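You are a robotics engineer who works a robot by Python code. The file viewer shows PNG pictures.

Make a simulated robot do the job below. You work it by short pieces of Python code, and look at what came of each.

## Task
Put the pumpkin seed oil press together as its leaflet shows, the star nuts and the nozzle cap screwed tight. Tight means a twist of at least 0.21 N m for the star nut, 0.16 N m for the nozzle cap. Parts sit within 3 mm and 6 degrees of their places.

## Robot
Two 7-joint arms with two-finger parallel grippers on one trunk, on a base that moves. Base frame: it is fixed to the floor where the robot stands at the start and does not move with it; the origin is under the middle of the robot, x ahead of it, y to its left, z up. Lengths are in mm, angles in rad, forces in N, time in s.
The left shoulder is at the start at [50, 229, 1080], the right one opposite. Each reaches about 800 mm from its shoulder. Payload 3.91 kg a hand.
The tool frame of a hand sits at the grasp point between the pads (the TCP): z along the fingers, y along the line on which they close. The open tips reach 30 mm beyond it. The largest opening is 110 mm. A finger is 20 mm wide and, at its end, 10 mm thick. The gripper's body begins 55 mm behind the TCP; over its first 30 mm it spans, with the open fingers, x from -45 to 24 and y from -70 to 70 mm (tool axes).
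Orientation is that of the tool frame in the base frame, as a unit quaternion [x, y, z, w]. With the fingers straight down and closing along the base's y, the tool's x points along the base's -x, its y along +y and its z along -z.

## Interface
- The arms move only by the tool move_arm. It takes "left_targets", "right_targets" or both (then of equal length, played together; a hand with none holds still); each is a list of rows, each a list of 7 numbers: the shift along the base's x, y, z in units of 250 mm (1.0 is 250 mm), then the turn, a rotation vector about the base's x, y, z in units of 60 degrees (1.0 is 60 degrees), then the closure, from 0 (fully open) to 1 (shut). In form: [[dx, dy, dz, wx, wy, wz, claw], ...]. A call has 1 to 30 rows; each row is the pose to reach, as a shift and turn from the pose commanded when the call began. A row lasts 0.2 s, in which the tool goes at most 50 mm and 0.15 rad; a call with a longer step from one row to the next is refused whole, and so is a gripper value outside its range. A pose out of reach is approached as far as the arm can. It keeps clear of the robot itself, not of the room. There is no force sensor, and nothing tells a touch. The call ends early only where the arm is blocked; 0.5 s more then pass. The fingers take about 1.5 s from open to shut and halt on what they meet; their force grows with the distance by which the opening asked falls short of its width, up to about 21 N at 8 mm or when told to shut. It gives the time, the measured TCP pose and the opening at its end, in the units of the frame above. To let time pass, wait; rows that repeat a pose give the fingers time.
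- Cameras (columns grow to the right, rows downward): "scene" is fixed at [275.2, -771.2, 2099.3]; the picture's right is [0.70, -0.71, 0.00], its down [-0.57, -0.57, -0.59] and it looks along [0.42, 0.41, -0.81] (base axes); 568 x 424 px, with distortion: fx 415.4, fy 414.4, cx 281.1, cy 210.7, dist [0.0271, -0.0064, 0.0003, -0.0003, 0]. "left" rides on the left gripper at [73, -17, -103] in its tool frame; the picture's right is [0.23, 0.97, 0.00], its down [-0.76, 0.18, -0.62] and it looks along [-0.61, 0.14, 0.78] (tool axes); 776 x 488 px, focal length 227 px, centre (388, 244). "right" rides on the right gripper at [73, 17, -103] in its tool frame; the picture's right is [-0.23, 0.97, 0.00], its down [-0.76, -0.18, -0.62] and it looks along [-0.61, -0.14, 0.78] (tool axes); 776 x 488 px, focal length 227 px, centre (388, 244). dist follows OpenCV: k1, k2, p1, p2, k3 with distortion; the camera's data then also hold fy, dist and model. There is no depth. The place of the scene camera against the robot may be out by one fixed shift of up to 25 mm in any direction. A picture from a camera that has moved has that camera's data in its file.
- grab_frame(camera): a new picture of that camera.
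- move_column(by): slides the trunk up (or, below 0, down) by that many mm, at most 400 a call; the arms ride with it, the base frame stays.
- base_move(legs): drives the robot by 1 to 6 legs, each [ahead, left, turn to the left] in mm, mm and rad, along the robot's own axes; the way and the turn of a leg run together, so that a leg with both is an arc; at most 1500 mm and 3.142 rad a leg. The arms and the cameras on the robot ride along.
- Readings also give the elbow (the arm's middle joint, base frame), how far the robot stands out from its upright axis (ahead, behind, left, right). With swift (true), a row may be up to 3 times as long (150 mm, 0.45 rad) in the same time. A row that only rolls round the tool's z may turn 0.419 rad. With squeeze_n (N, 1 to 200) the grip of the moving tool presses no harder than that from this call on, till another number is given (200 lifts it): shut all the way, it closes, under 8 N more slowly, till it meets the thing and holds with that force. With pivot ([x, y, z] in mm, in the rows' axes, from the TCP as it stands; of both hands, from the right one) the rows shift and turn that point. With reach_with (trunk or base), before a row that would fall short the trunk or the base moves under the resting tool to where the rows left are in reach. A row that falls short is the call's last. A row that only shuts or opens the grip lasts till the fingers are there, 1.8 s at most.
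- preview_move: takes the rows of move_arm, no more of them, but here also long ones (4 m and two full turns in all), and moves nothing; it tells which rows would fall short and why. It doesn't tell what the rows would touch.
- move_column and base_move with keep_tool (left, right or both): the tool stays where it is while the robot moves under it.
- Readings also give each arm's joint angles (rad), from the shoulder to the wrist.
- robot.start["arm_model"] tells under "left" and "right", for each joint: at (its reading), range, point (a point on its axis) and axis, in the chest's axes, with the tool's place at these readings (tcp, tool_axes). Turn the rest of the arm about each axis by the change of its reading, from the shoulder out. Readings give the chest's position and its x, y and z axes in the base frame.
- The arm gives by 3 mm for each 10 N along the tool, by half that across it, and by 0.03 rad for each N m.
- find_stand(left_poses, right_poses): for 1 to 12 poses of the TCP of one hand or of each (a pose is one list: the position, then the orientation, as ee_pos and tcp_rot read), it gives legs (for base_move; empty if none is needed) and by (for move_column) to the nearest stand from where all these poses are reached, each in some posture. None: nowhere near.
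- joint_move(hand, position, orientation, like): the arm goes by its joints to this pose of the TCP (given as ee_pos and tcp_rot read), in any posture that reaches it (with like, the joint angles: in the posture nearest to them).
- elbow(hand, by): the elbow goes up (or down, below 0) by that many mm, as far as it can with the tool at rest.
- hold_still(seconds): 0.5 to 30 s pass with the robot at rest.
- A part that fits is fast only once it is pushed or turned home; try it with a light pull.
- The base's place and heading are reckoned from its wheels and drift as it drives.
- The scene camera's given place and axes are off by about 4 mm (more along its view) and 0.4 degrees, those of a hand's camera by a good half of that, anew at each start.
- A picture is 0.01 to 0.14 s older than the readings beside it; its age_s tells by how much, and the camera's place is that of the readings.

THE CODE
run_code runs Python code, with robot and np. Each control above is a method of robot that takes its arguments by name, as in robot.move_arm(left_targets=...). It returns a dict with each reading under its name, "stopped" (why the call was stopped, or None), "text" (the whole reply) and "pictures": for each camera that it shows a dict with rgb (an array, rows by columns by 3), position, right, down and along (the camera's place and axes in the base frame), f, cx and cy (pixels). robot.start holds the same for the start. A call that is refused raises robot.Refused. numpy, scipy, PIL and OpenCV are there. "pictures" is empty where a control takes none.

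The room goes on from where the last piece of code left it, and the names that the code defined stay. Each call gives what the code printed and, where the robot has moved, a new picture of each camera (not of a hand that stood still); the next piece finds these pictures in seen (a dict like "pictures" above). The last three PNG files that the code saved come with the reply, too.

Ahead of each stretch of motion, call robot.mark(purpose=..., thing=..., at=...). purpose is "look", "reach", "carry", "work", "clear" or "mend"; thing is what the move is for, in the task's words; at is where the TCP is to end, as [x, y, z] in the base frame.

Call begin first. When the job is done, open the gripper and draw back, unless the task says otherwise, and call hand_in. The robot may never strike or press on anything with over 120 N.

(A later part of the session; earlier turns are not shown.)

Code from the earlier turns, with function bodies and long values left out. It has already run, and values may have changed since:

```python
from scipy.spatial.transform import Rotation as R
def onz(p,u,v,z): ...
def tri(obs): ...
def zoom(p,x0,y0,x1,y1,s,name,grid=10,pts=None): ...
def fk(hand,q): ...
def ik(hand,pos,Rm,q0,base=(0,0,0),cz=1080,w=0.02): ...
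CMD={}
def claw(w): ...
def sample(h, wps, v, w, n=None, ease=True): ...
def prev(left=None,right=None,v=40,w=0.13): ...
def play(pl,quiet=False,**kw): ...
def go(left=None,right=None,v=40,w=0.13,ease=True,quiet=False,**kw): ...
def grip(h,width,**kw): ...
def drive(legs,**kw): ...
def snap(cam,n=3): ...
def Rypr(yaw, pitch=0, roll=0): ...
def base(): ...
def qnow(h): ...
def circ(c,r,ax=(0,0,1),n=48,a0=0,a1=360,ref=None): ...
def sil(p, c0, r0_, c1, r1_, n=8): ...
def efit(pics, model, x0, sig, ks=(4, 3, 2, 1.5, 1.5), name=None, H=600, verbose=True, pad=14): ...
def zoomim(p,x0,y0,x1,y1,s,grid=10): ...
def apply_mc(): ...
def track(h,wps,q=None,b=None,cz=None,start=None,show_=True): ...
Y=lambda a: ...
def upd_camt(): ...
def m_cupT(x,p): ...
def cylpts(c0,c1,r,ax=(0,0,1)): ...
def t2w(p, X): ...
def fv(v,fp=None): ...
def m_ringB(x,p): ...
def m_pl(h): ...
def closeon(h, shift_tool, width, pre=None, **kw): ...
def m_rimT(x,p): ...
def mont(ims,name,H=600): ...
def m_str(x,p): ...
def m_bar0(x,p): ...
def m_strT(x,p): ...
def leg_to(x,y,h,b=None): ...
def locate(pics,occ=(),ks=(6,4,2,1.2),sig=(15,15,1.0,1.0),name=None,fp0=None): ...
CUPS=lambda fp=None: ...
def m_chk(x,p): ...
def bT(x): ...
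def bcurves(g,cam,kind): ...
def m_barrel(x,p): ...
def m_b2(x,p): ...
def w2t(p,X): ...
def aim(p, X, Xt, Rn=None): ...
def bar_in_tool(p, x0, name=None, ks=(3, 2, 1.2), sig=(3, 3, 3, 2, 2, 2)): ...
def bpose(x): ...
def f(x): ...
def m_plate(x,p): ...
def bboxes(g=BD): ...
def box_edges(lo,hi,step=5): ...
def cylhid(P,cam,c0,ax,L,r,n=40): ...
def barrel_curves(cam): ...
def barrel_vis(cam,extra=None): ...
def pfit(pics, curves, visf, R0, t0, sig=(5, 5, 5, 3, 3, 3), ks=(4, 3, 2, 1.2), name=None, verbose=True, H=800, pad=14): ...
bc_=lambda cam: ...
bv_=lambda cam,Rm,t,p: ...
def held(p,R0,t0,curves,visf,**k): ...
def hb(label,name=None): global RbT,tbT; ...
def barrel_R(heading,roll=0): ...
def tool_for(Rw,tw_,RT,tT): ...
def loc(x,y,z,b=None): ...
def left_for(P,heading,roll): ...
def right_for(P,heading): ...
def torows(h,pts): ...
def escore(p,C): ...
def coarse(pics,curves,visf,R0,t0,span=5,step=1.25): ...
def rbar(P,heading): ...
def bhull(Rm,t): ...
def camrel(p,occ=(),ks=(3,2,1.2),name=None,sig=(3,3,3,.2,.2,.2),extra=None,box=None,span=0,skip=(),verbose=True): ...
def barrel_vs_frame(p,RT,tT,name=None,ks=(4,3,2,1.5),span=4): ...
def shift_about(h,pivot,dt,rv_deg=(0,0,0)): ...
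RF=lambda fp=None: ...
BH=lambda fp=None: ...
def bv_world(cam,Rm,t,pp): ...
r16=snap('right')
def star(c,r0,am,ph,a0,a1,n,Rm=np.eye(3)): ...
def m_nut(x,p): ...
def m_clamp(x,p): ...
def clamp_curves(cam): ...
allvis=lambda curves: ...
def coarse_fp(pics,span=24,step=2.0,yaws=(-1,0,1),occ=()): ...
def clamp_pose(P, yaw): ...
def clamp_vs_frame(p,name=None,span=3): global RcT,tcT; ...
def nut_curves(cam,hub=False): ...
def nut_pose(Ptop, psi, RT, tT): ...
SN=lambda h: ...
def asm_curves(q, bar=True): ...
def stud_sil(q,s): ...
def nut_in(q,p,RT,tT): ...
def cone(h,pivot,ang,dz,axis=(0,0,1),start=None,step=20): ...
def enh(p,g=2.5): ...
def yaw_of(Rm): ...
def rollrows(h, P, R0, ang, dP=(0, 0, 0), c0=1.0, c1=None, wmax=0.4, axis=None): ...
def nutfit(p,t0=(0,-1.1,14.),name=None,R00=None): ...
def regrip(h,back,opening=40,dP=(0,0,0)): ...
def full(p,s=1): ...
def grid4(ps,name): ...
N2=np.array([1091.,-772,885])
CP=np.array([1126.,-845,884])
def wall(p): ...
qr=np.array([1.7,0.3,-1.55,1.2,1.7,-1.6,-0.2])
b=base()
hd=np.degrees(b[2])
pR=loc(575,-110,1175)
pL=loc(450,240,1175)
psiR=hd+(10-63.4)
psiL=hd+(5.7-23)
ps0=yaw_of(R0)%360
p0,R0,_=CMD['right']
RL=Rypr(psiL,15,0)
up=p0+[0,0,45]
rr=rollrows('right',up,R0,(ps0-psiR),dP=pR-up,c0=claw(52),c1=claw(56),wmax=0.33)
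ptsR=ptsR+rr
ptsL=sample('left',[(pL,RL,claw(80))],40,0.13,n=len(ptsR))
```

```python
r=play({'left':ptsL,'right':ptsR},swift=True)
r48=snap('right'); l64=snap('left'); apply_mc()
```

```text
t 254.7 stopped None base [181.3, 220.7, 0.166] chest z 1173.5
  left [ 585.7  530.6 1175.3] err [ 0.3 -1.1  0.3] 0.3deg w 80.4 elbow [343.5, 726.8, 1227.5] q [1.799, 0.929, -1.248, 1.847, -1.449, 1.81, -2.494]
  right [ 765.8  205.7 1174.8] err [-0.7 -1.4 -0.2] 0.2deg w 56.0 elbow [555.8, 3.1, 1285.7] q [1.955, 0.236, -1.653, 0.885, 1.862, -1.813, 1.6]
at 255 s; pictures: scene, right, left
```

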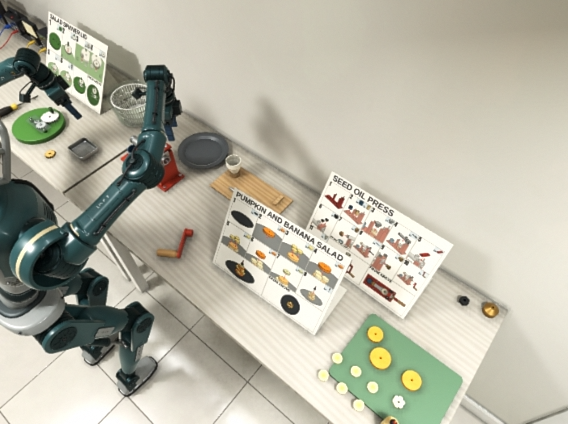

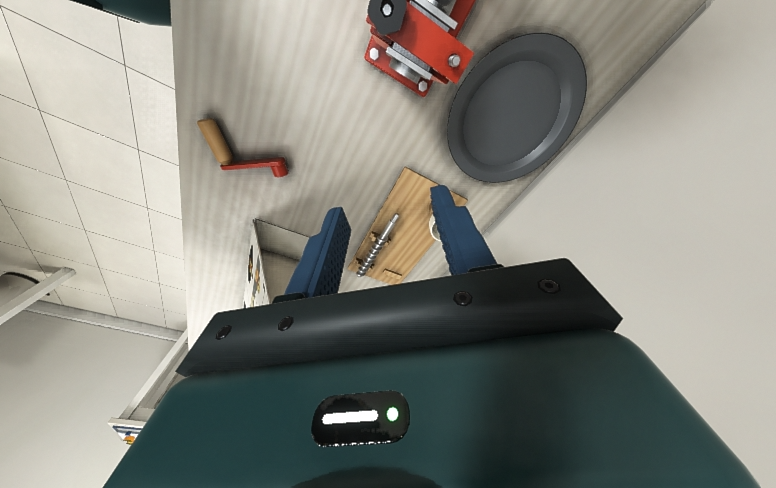

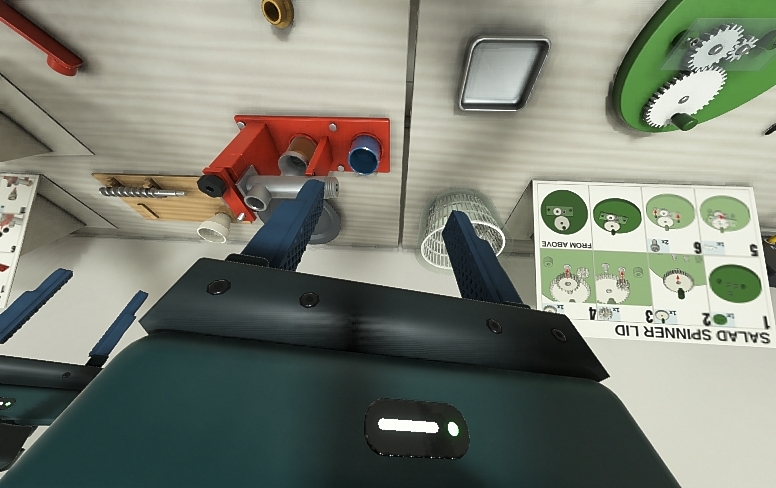

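```python
robot.mark(purpose='reach',thing='star nut',at=[1091.,-772.,885.])
l1_=leg_to(240,-1150,0.45); l2_=leg_to(662,-1246,1.1,b=[240,-1150,0.45]); print(l1_,l2_)
r=drive([l1_,l2_])
r49=snap('right'); l65=snap('left'); apply_mc()
```

```text
[-360.80595521126713, -1328.452389693378, 0.28400000000000003] [238.48921997423733, -370.34995976994963, 0.6500000000000001]
t 270.2 stopped None base [646.4, -1231.5, 1.098] chest z 1173.3
  left [ 644.8 -721.8 1174.4] err [0. 0. 0.] 0.0deg w 80.4 elbow [344.0, -797.4, 1226.3] q [1.799, 0.929, -1.248, 1.847, -1.449, 1.81, -2.494]
  right [1013.9 -772.5 1174.6] err [0. 0. 0.] 0.0deg w 56.0 elbow [1049.2, -1063.1, 1288.8] q [1.955, 0.234, -1.653, 0.881, 1.861, -1.813, 1.6]
at 270 s; pictures: scene, right, left
```

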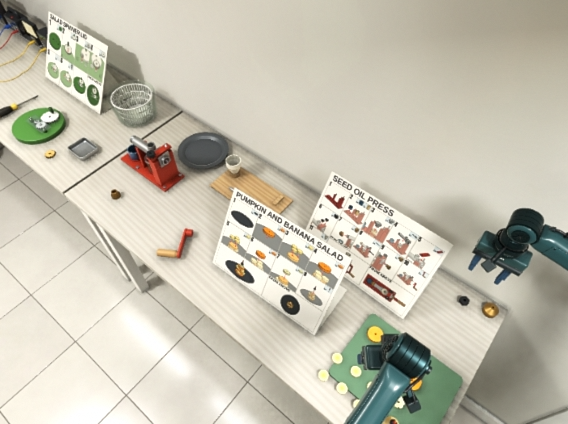

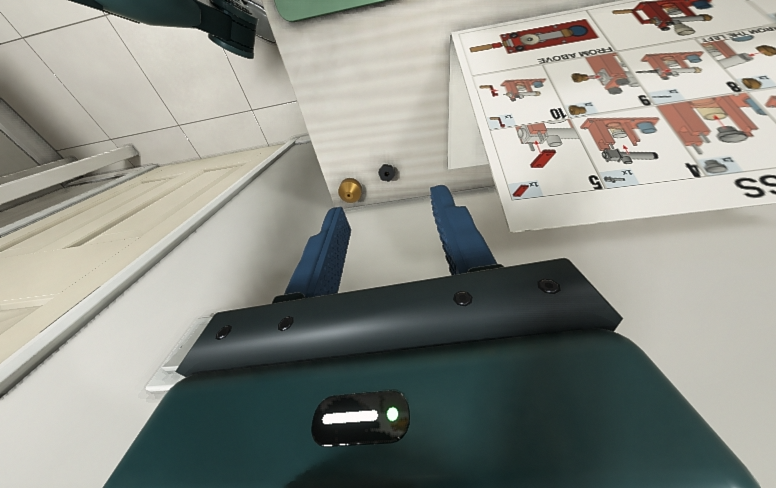

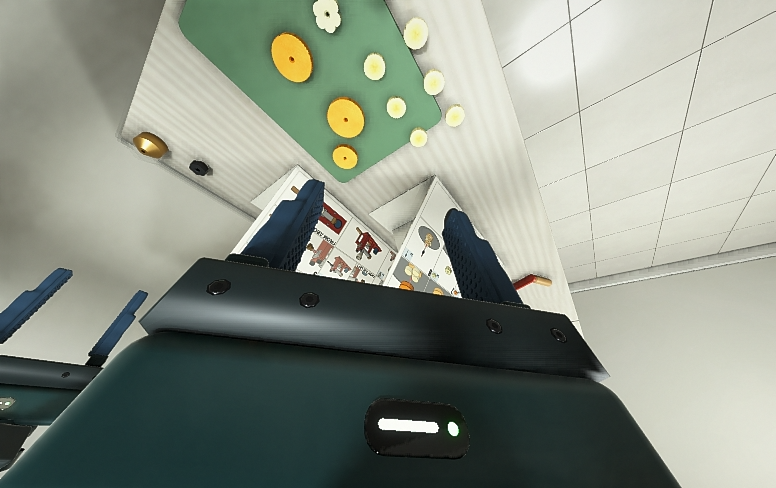

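```python
mont([zoomim(r49,330,155,410,210,10),zoomim(l65,125,120,215,185,9)],'a.png',560)
im=zoomim(r49,450,0,776,235,5,grid=0).rotate(180); im.save('b.png')
```

```text
at 270 s; pictures: a.png, b.png
```

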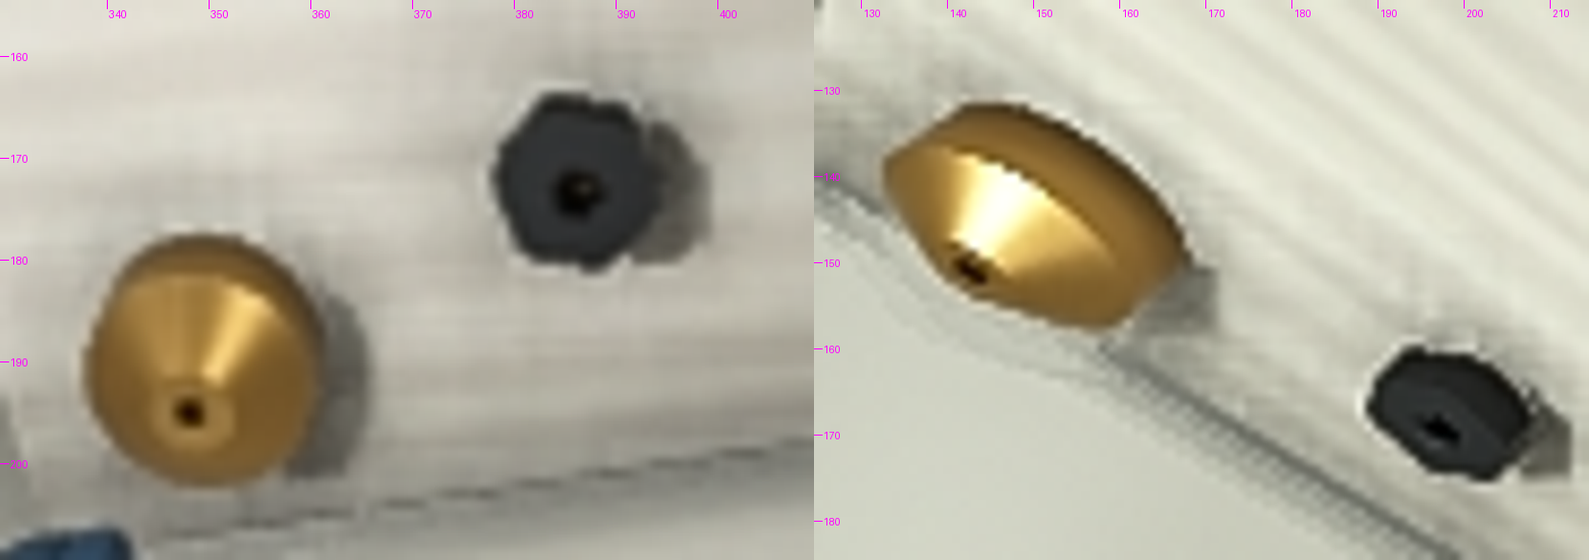

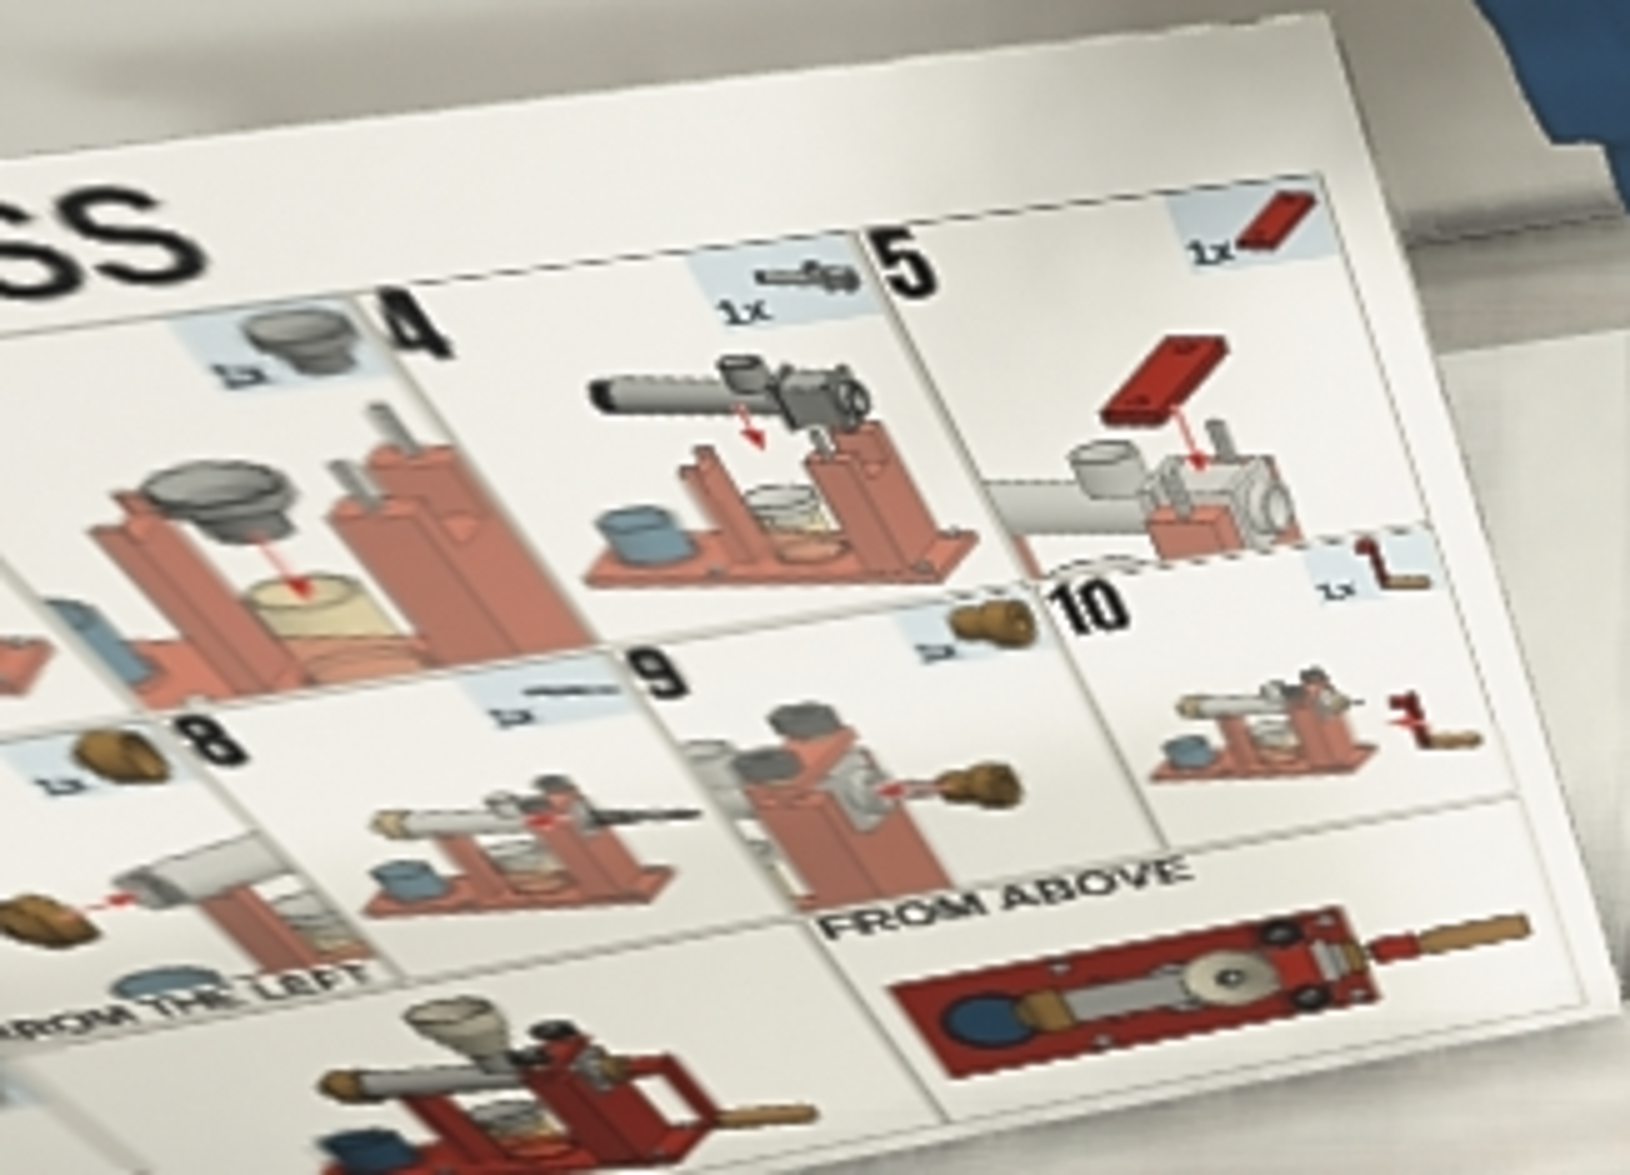

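```python
print('nut',tri([(r49,386.3,173.4),(l65,197.1,169.3)]),onz(r49,386.3,173.4,870))
print('cap',tri([(r49,348.1,195.0),(l65,142.7,150.6)]),onz(r49,348.1,195.0,885))
def m_cap(x,p):
    cx,cy,z0,z1,z2,r,r2=x; d=p['position']-np.array([cx,cy,z1]); a=np.degrees(np.arctan2(d[1],d[0])); a=p.setdefault('_ac',a)
    return [circ([cx,cy,z0],r,n=20,a0=a-75,a1=a+75),circ([cx,cy,z1],r,n=20,a0=a-75,a1=a+75)]+list(sil(p,np.array([cx,cy,z0+3]),r,np.array([cx,cy,z1-3]),r,4))+[circ([cx,cy,z2],2.5,n=10)]
zoom(r49,130,300,230,400,8,'b.png')
```

```text
nut (array([1096.7, -781. ,  869.9]), [0.3, 0.3]) [1096.7 -781.3  870. ]
cap (array([1128.8, -856.1,  882.8]), [0.6, 0.6]) [1127.8 -856.2  885. ]
at 270 s; pictures: b.png
```

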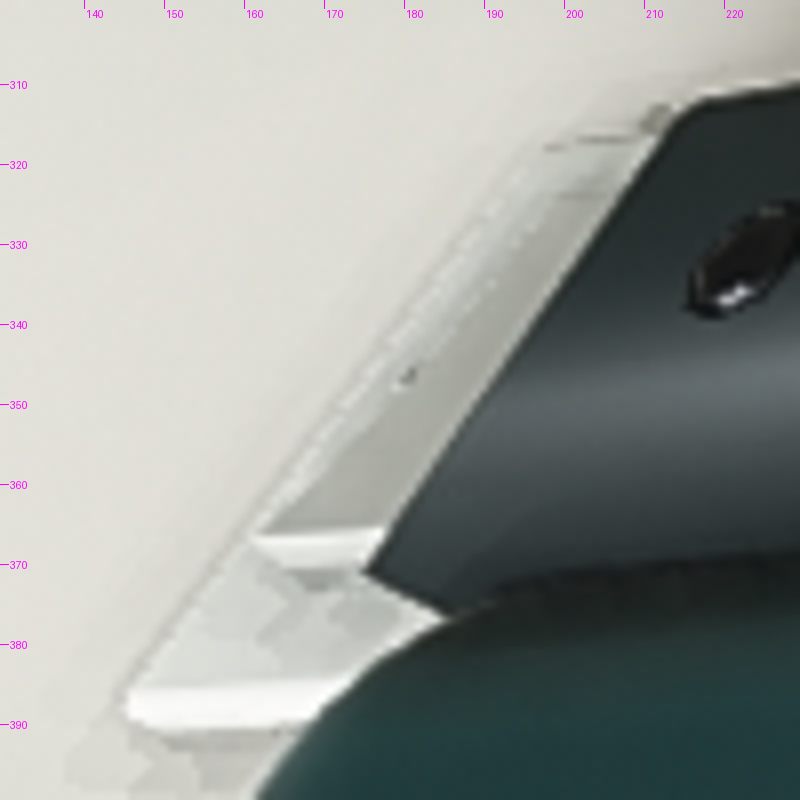

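```python
print('leaflet corner',onz(r49,511,232,1118),'foot',onz(r49,449,167,850),onz(r49,450,33,850))
N2=np.array([1096.7,-781.2,870.])
psi=8; Rn=Y(psi)
hov=N2+[0,0,45]
wps=[(np.array([1075,-790,1080.]),Rn),(hov+[0,0,40],Rn),(hov,Rn)]
track('right',wps+[(N2+[0,0,15],Rn)])
r=prev(right=[(a,b,claw(50)) for a,b in wps])
```

```text
leaflet corner [1060.5 -667.8 1118. ] foot [1100.1 -661.8  850. ] [ 910.9 -679.   850. ]
right [1075. -790. 1080.] [1.82, 0.42, -1.71, 1.04, 1.79, -1.65, 1.57] err 0.0 elbow [ 1098.1 -1088.4  1241.9]
right [1096.7 -781.2  955. ] [1.61, 0.41, -1.77, 0.98, 1.71, -1.44, 1.51] err 0.0 elbow [ 1100.2 -1079.6  1181.6]
right [1096.7 -781.2  915. ] [1.55, 0.4, -1.79, 0.95, 1.69, -1.37, 1.5] err 0.0 elbow [ 1097.1 -1076.4  1161.8]
right [1096.7 -781.2  885. ] [1.49, 0.38, -1.8, 0.91, 1.67, -1.32, 1.49] err 0.0 elbow [ 1092.7 -1073.3  1146.2]
10 rows: every row is in reach
at 270 s; pictures: scene
```

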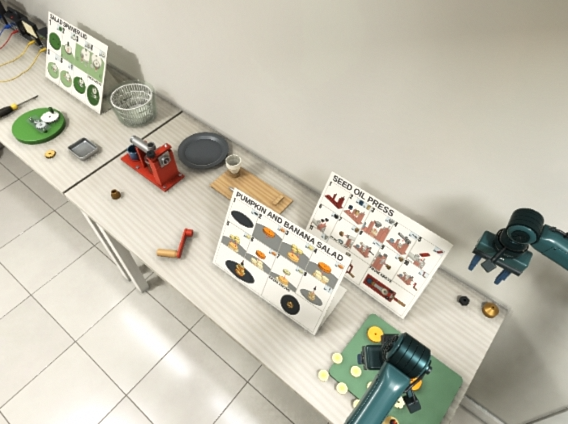

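```python
robot.mark(purpose='reach',thing='star nut',at=[1096.7,-781.2,885.])
r=go(right=[(a,b,claw(48)) for a,b in wps],v=36)
r50=snap('right'); apply_mc()
X=w2t(r50,N2); print(X)
Ra,ta=nutfit(r50,t0=X,name='a.png')
print(t2w(r50,ta))
```

```text
t 272.6 stopped None base [646.6, -1231.5, 1.098] chest z 1179.3
  left [ 644.6 -721.8 1174.4] err [-0.2  0.   0. ] 0.0deg w 80.4 elbow [345.2, -799.7, 1227.9] q [1.789, 0.934, -1.251, 1.855, -1.454, 1.799, -2.492]
  right [1096.  -782.7  916.3] err [-0.7 -1.5  1.3] 0.5deg w 48.8 elbow [1098.6, -1078.4, 1161.0] q [1.524, 0.398, -1.759, 0.951, 1.66, -1.377, 1.496]
[ 0.2  0.  45.2]
pfit d [1.63, 0.82, 1.81, -0.04, -0.13, 4.34] sd [0.15, 0.32, 0.58, 0.91, 0.9, 1.27] med 0.14 n 56
nut in tool [ 0.1 -1.8 43.4] turn [ -0.1  -0.1 -21.7]
[1097.  -783.   871.8]
at 273 s; pictures: scene, right, a.png
```

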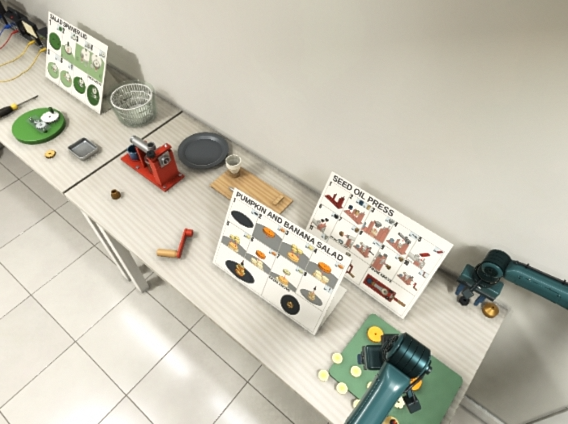

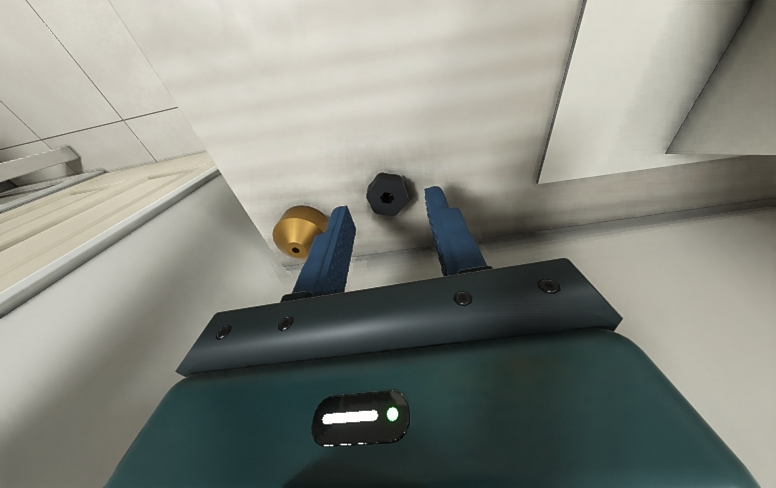

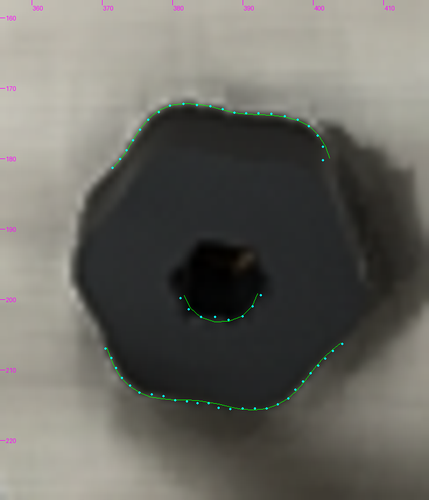

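```python
p0,R0,_=CMD['right']
tgt=p0+R0@np.array([0.1,-0.7,28.7])
pts=sample('right',[(tgt,R0,claw(40))],14,0.13)
pts.append((tgt,R0,claw(40))); pts.append((tgt,R0,1.0))
r=play({'right':pts})
r51=snap('right'); apply_mc()
Ra,ta=nutfit(r51,t0=(0,-1.1,14.5),name='a.png')
```

```text
t 274.2 stopped None base [646.6, -1231.5, 1.098] chest z 1179.3
  left [ 644.8 -721.8 1174.4] err [0. 0. 0.] 0.1deg w 80.4 elbow [345.2, -799.7, 1227.9] q [1.789, 0.934, -1.251, 1.855, -1.454, 1.799, -2.492]
  right [1097.2 -783.3  886.9] err [ 0.5 -1.4  0.6] 0.2deg w 27.7 elbow [1094.1, -1074.6, 1146.3] q [1.47, 0.386, -1.759, 0.92, 1.637, -1.335, 1.492]
pfit d [0.39, -0.99, -0.16, -0.09, 0.16, 1.58] sd [0.15, 0.3, 0.48, 0.87, 0.89, 1.32] med 0.14 n 44
nut in tool [ 1.1 -1.1 14.7] turn [ -0.1   0.2 -20.4]
at 274 s; pictures: scene, right, a.png
```

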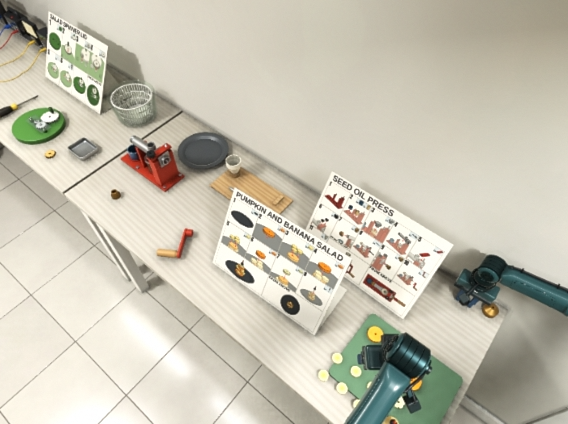

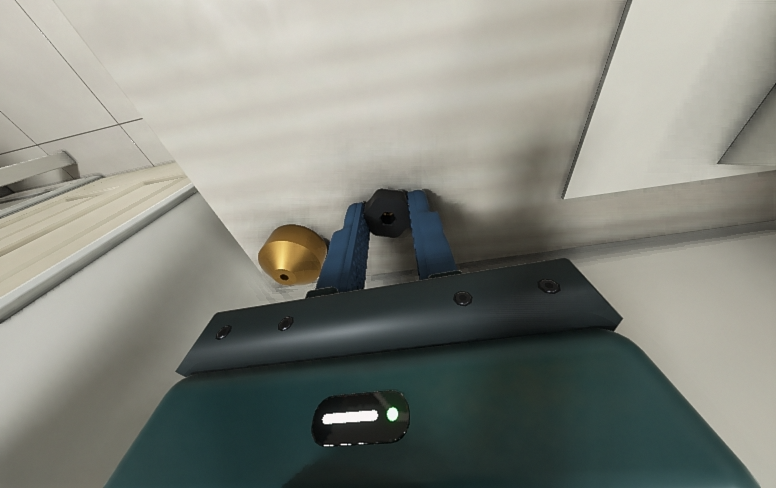

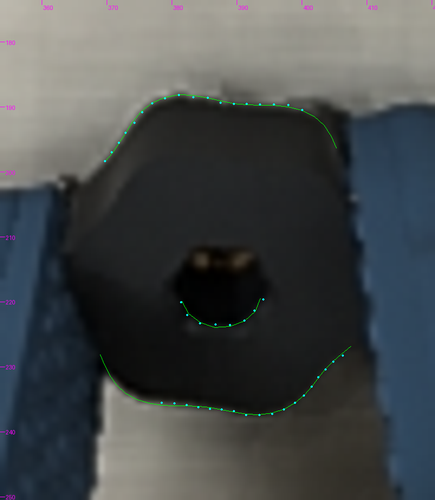

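```python
mont([zoomim(r50,265,198,340,268,10),zoomim(r51,250,215,340,295,9)],'b.png',700)
def m_cap(x,p):
    cx,cy,z0,z1,z2,r,r2,rh=x; d=p['position']-np.array([cx,cy,z1]); a=np.degrees(np.arctan2(d[1],d[0])); a=p.setdefault('_ac',a)
    sp=70 if p is not r50 else 50
    out=[circ([cx,cy,z0],r,n=20,a0=a-sp,a1=a+sp),circ([cx,cy,z1],r,n=20,a0=a-sp,a1=a+sp),circ([cx,cy,z2],rh,n=10)]
    if p is r51 or p is r49: out+=[circ([cx,cy,z2],r2,n=12)]
    return out
x=efit([r49,r50,r51,l65],m_cap,[1128.8,-856.5,850.5,869,883,22.5,8,2.5],[5,5,2,4,4,3,3,1],name='a.png',H=420)
```

```text
fit [1129.81, -856.2, 851.75, 870.87, 881.43, 22.37, 3.06, 3.1] sd [0.36, 0.22, 0.44, 0.4, 0.37, 0.33, 0.18, 0.21] med px [0.23, 0.38, 0.53, 0.33] [61, 23, 22, 42]
at 274 s; pictures: b.png, a.png
```

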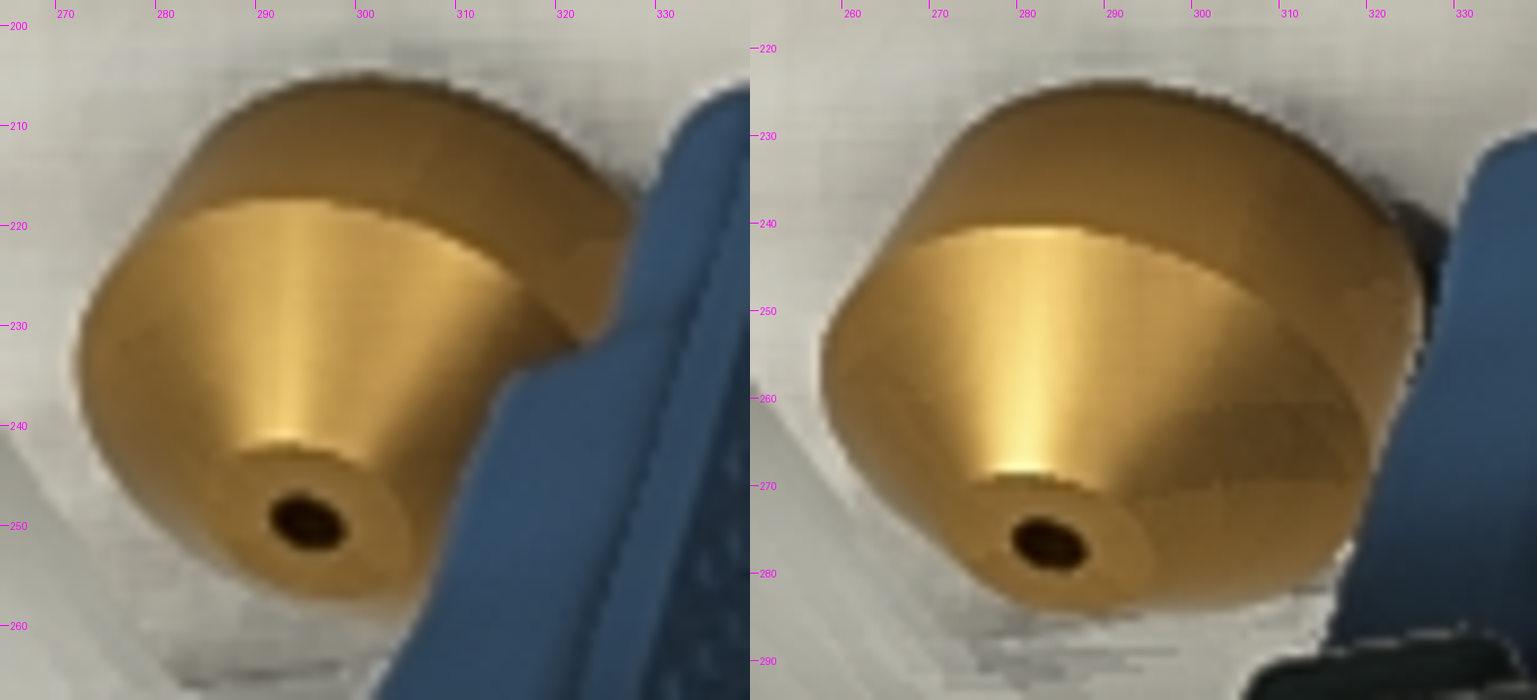

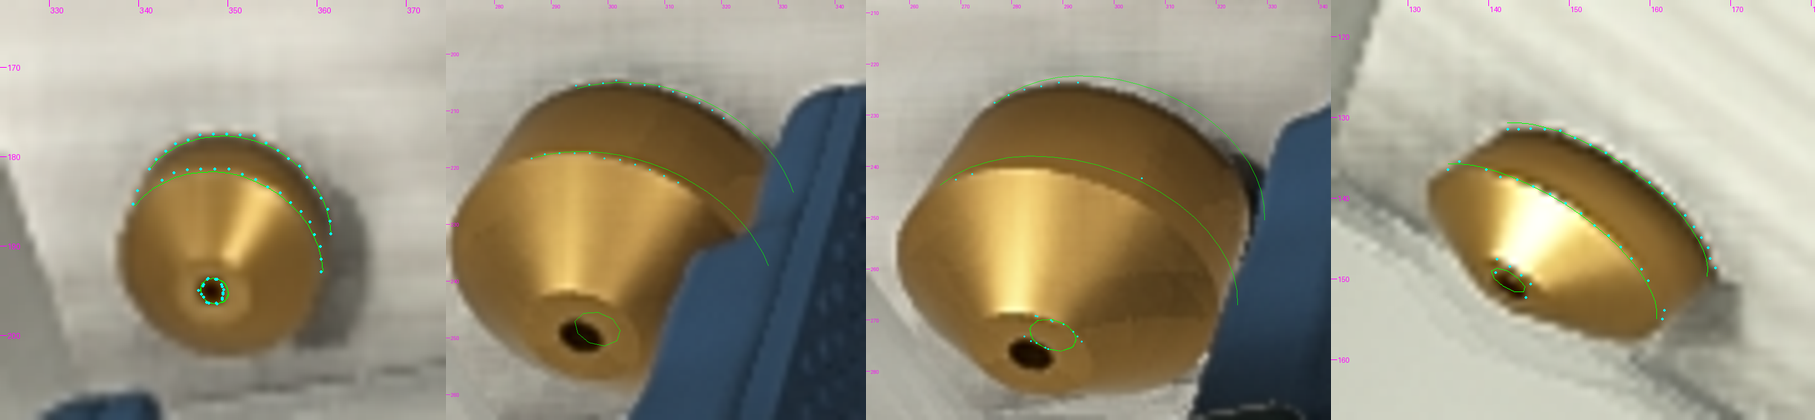

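```python
print(t2w(r51,ta), onz(r51,283.8,276.7,884), onz(r50,295.2,249.8,884))
def m_cap(x,p):
    cx,cy,z0,z1,z2,r,r2,rh=x; d=p['position']-np.array([cx,cy,z1]); a=np.degrees(np.arctan2(d[1],d[0])); a=p.setdefault('_ac',a)
    s=sil(p,np.array([cx,cy,z0+3]),r,np.array([cx,cy,z1-2]),r,5)
    return [circ([cx,cy,z0],r,n=24,a0=a-78,a1=a+65),circ([cx,cy,z1],r,n=20,a0=a-55,a1=a+55),circ([cx,cy,z2],rh,n=12),circ([cx,cy,z2],r2,n=8,a0=a-70,a1=a+40)]+list(s)
c=onz(r51,283.8,276.7,884)
xc=efit([r51],m_cap,[c[0],c[1],851,871,884,22,8,2.6],[3,3,0.05,4,4,3,2,1],ks=(4,3,2,1.5,1.2),name='a.png',H=700)
```

```text
[1097.6 -784.   872.7] [1130.6 -858.6  884. ] [1128.9 -857.5  884. ]
fit [1131.09, -858.99, 851.0, 871.16, 883.64, 22.12, 8.02, 2.8] sd [0.3, 0.18, 0.05, 0.24, 0.3, 0.24, 0.24, 0.12] med px [0.07] [50]
at 274 s; pictures: a.png
```

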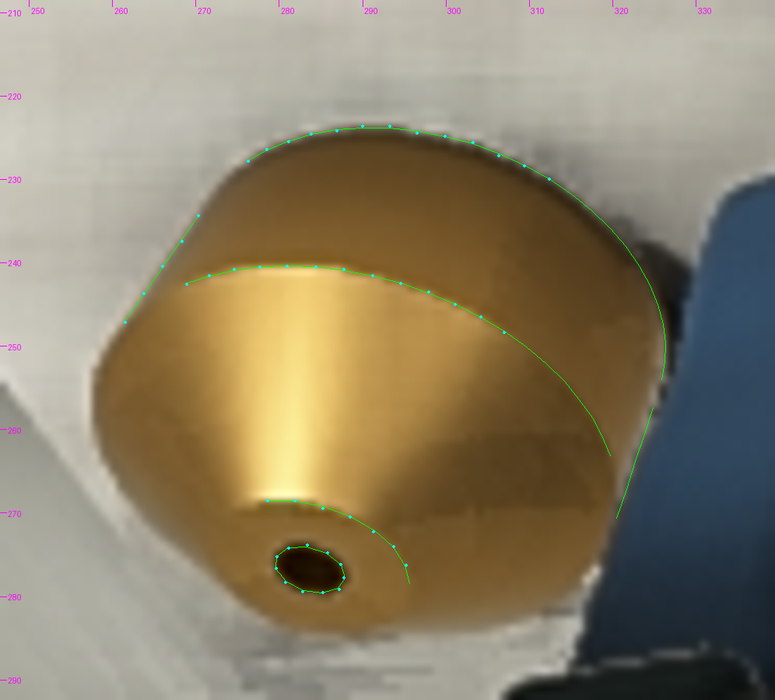

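```python
p0,R0,_=CMD['right']
pR=loc(430,-55,1170)
wps=[(p0+[-3,0,60],R0,1.0,25),(np.array([1045,-805,1060.]),Y(45),1.0),(pR,Y(135),1.0)]
track('right',wps)
r=prev(right=wps,w=0.14)
B=(622,-1190,0.4)
q,e1,e2=ik('left',np.array([1130,-857,884.]),Y(5.7),qnow('left'),B,1179); print(np.round(q,2).tolist(),e1,e2,R.from_euler('z',B[2]).apply(fk('left',q)[2][3])+[B[0],B[1],1179])
```

```text
right [1093.7 -781.9  946.3] [1.57, 0.41, -1.74, 0.98, 1.66, -1.43, 1.52] err 0.0 elbow [ 1100.8 -1079.9  1175.9]
right [1045. -805. 1060.] [1.76, 0.47, -1.66, 1.24, 1.73, -1.63, 1.07] err 0.0 elbow [ 1110.8 -1097.8  1230.5]
right [ 891.4 -873.7 1170. ] [1.9, 0.38, -1.42, 1.59, 1.89, -1.83, 0.02] err 0.0 elbow [ 1086.2 -1087.3  1277. ]
21 rows: every row is in reach
[1.37, 0.21, -1.54, 0.87, -1.72, 1.43, -2.78] 0.000546301632152548 9.258500541847498e-07 [ 838.  -799.7 1117.6]
at 274 s; pictures: scene
```

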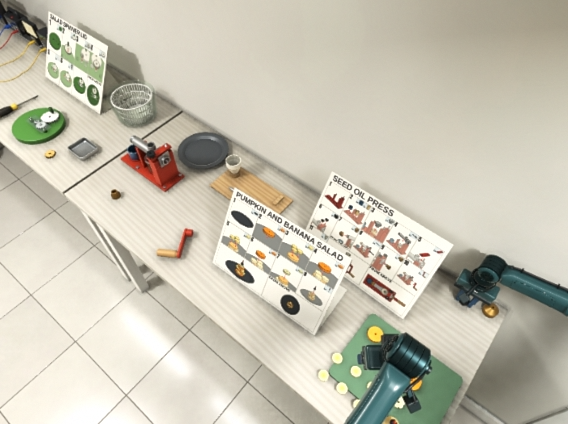

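```python
robot.mark(purpose='carry',thing='star nut',at=[float(x) for x in pR])
r=go(right=wps,w=0.14)
r52=snap('right'); apply_mc(); Ra,ta=nutfit(r52,t0=ta)
if not r['stopped'] and r['right_width']>25:
    robot.mark(purpose='reach',thing='nozzle cap',at=[1130.,-857.,884.])
    r=drive([leg_to(635,-1188,0.4)])
    l66=snap('left'); r53=snap('right'); apply_mc()
```

```text
t 278.9 stopped None base [646.6, -1231.5, 1.098] chest z 1180.8
  left [ 644.8 -721.9 1174.3] err [ 0.  -0.1 -0.1] 0.1deg w 80.4 elbow [343.6, -797.8, 1230.1] q [1.787, 0.935, -1.253, 1.859, -1.456, 1.796, -2.492]
  right [ 892.  -874.1 1170.1] err [ 0.6 -0.4  0.1] 0.3deg w 27.7 elbow [1084.0, -1093.1, 1290.8] q [1.948, 0.387, -1.482, 1.602, 1.932, -1.784, 0.003]
pfit d [-0.01, 0.42, -0.71, -0.05, -0.04, 1.25] sd [0.19, 0.29, 0.49, 0.96, 0.98, 1.31] med 0.09 n 36
nut in tool [ 0.7 -1.2 15.4] turn [ -0.1  -0.  -20.8]
t 282.2 stopped stopped in leg 1: the robot was blocked (the scanner: something stands in the base's way); the commanded pose is now the measured one base [641.8, -1226.5, 0.981] chest z 1180.0
  left [ 697.  -718.4 1174.9] err [0. 0. 0.] 0.0deg w 80.4 elbow [389.3, -761.7, 1229.8] q [1.787, 0.935, -1.253, 1.859, -1.456, 1.796, -2.492]
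  right [ 926.1 -896.3 1170. ] err [0. 0. 0.] 0.0deg w 27.7 elbow [1095.4, -1130.2, 1289.5] q [1.948, 0.387, -1.482, 1.602, 1.932, -1.784, 0.003]
at 282 s; pictures: scene, right, left
```

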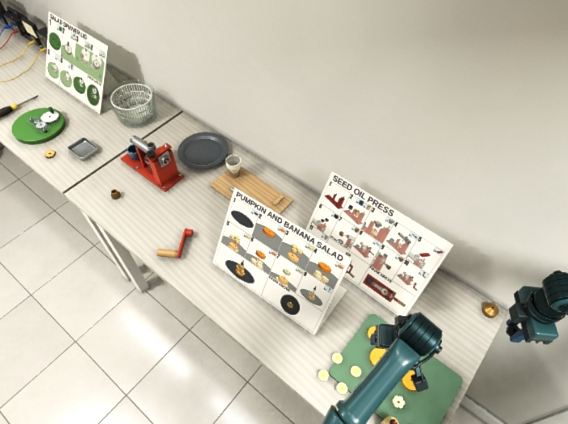

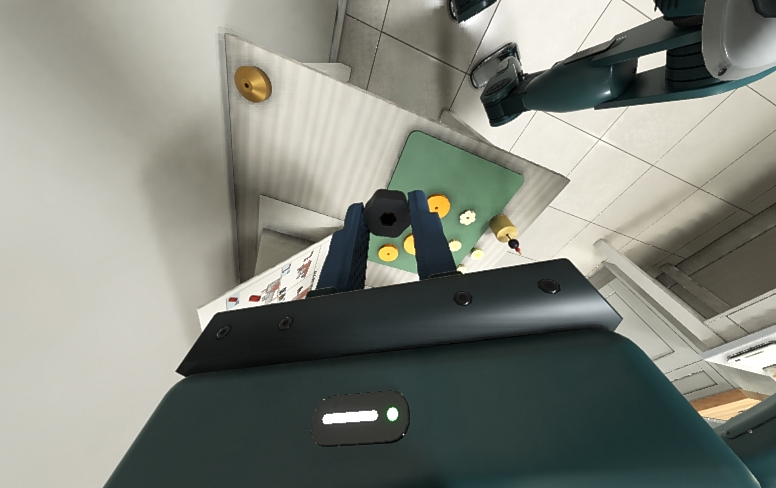

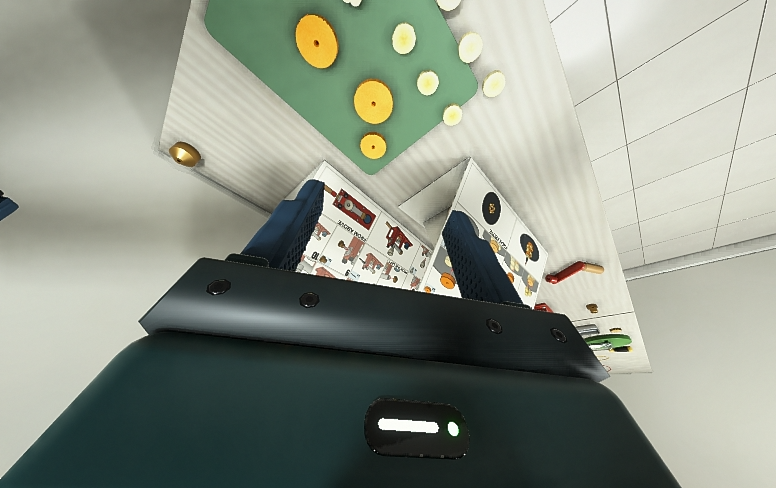

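```python
print(r['text'])
zoom(enh(r53,1.3),300,0,660,280,3.5,'a.png',grid=20)
for uv in [(445,112),(440,120),(500,150),(350,66),(349,80),(470,78),(505,42),(482,105),(455,20)]:
    print(uv,onz(r53,*uv,0),onz(r53,*uv,30))
print('corner',onz(r53,569,181,850),onz(r53,225,34,850))
```

```text
time_s: 282.2
left_ee_pos: [697.0, -718.4, 1174.9]
left_tcp_rot: [-0.332, 0.934, 0.043, 0.12]
left_width: 80.4
left_joint angles: [1.787, 0.935, -1.253, 1.859, -1.456, 1.796, -2.492]
left_elbow: [389.3, -761.7, 1229.8]
right_ee_pos: [926.1, -896.3, 1170.0]
right_tcp_rot: [0.902, -0.431, 0.0, -0.001]
right_width: 27.7
right_joint angles: [1.948, 0.387, -1.482, 1.602, 1.932, -1.784, 0.003]
right_elbow: [1095.4, -1130.2, 1289.5]
trunk travel left (down, up): [-400.0, 103.0]
robot x, y, heading: [641.8, -1226.5, 0.981]
stands out: [489.0, 295.0, 536.0, 388.0]
chest position: [642.4, -1224.3, 1180.0]
chest axes: [[0.5528, 0.8333, 0.0], [-0.8333, 0.5528, 0.0], [0.0, 0.0, 1.0]]
stopped in leg 1: the robot was blocked (the scanner: something stands in the base's way); the commanded pose is now the measured one
(445, 112) [ 625.  -909.7    0. ] [ 632.9 -911.    30. ]
(440, 120) [ 627.5 -869.7    0. ] [ 635.3 -871.9   30. ]
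(500, 150) [ 253.7 -888.8    0. ] [ 270.3 -890.6   30. ]
(350, 66) [1106.1 -875.9    0. ] [1102.7 -878.    30. ]
(349, 80) [1093.3 -826.3    0. ] [1090.1 -829.6   30. ]
(470, 78) [  600.3 -1071.3     0. ] [  608.8 -1068.8    30. ]
(505, 42) [  545.7 -1233.2     0. ] [  555.4 -1226.8    30. ]
(482, 105) [  480.9 -1011.8     0. ] [  492.2 -1010.6    30. ]
(455, 20) [  774.7 -1196.6     0. ] [  779.  -1191.1    30. ]
corner [ 559.8 -952.1  850. ] [1175.7 -892.2  850. ]
at 282 s; pictures: a.png
```

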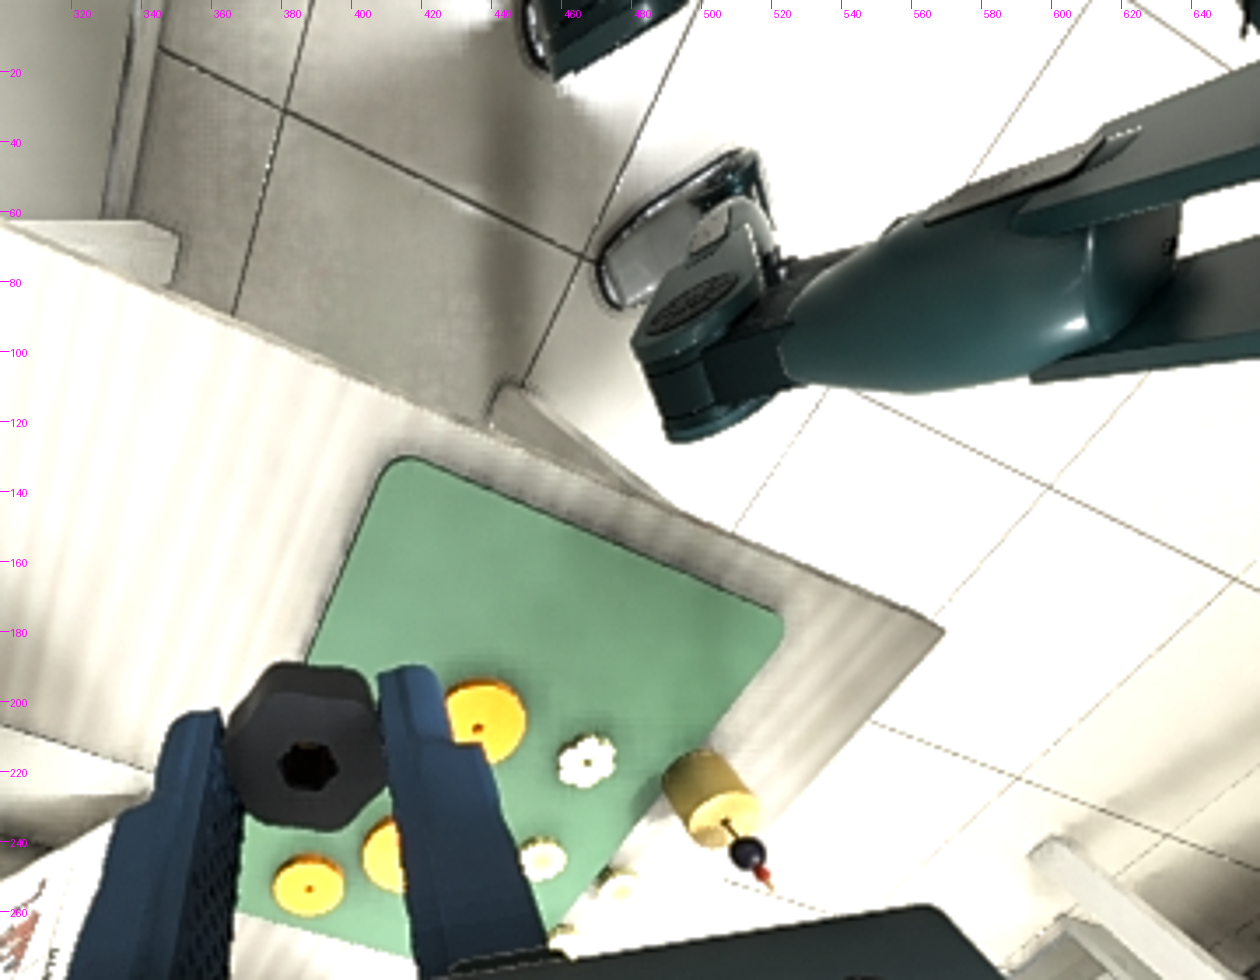

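```python
B=(668,-1245,0.45)
q,e1,e2=ik('left',np.array([1130,-857,884.]),Y(5.7),qnow('left'),B,1179); print(np.round(q,2).tolist(),e1,e2,R.from_euler('z',B[2]).apply(fk('left',q)[2][3])+[B[0],B[1],1179])
r=drive([leg_to(*B)])
l67=snap('left'); r54=snap('right'); apply_mc()
```

```text
[1.36, 0.36, -1.54, 1.03, -1.72, 1.43, -2.82] 0.0003924908761232093 6.08316298559237e-07 [ 836.3 -809.6 1117.6]
t 284.4 stopped None base [667.8, -1239.7, 0.451] chest z 1182.1
  left [ 973.1 -834.3 1175.3] err [0. 0. 0.] 0.0deg w 80.4 elbow [686.0, -716.2, 1228.3] q [1.787, 0.935, -1.253, 1.859, -1.456, 1.796, -2.492]
  right [ 1078.2 -1104.6  1170.9] err [0. 0. 0.] 0.0deg w 27.7 elbow [1103.1, -1396.7, 1290.0] q [1.948, 0.387, -1.482, 1.602, 1.932, -1.784, 0.003]
at 284 s; pictures: scene, right, left
```

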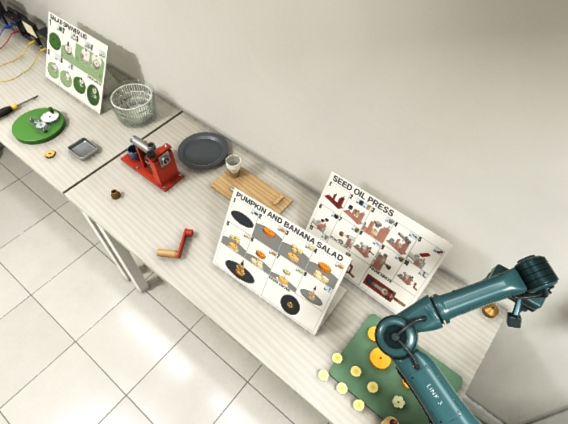

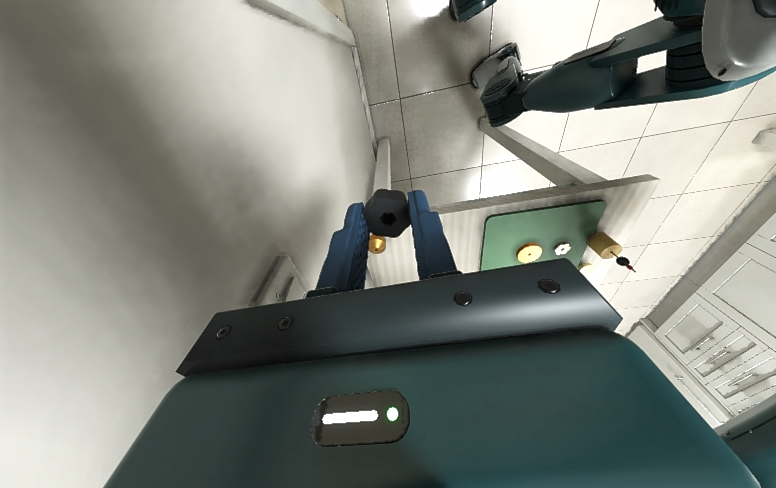

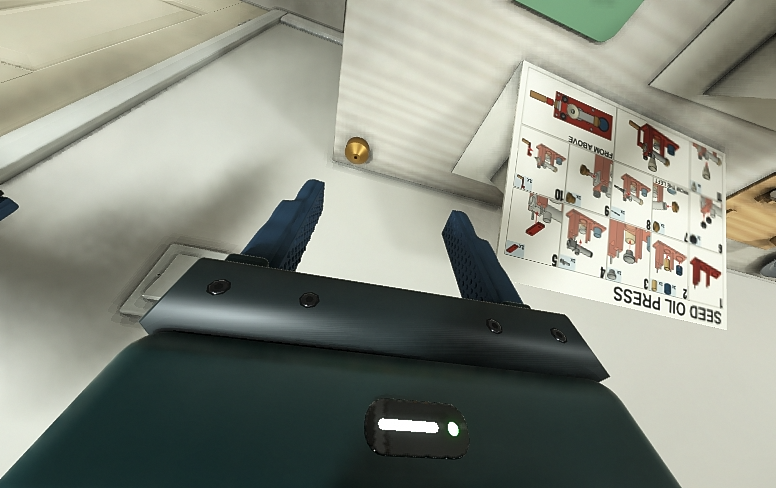

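```python
mont([zoomim(l67,105,230,245,330,6),zoomim(r54,235,235,325,315,7.5),zoomim(r16,95,295,225,400,5.7)],'a.png',600)
zoom(l67,320,120,400,185,10,'b.png')
```

```text
at 284 s; pictures: a.png, b.png
```

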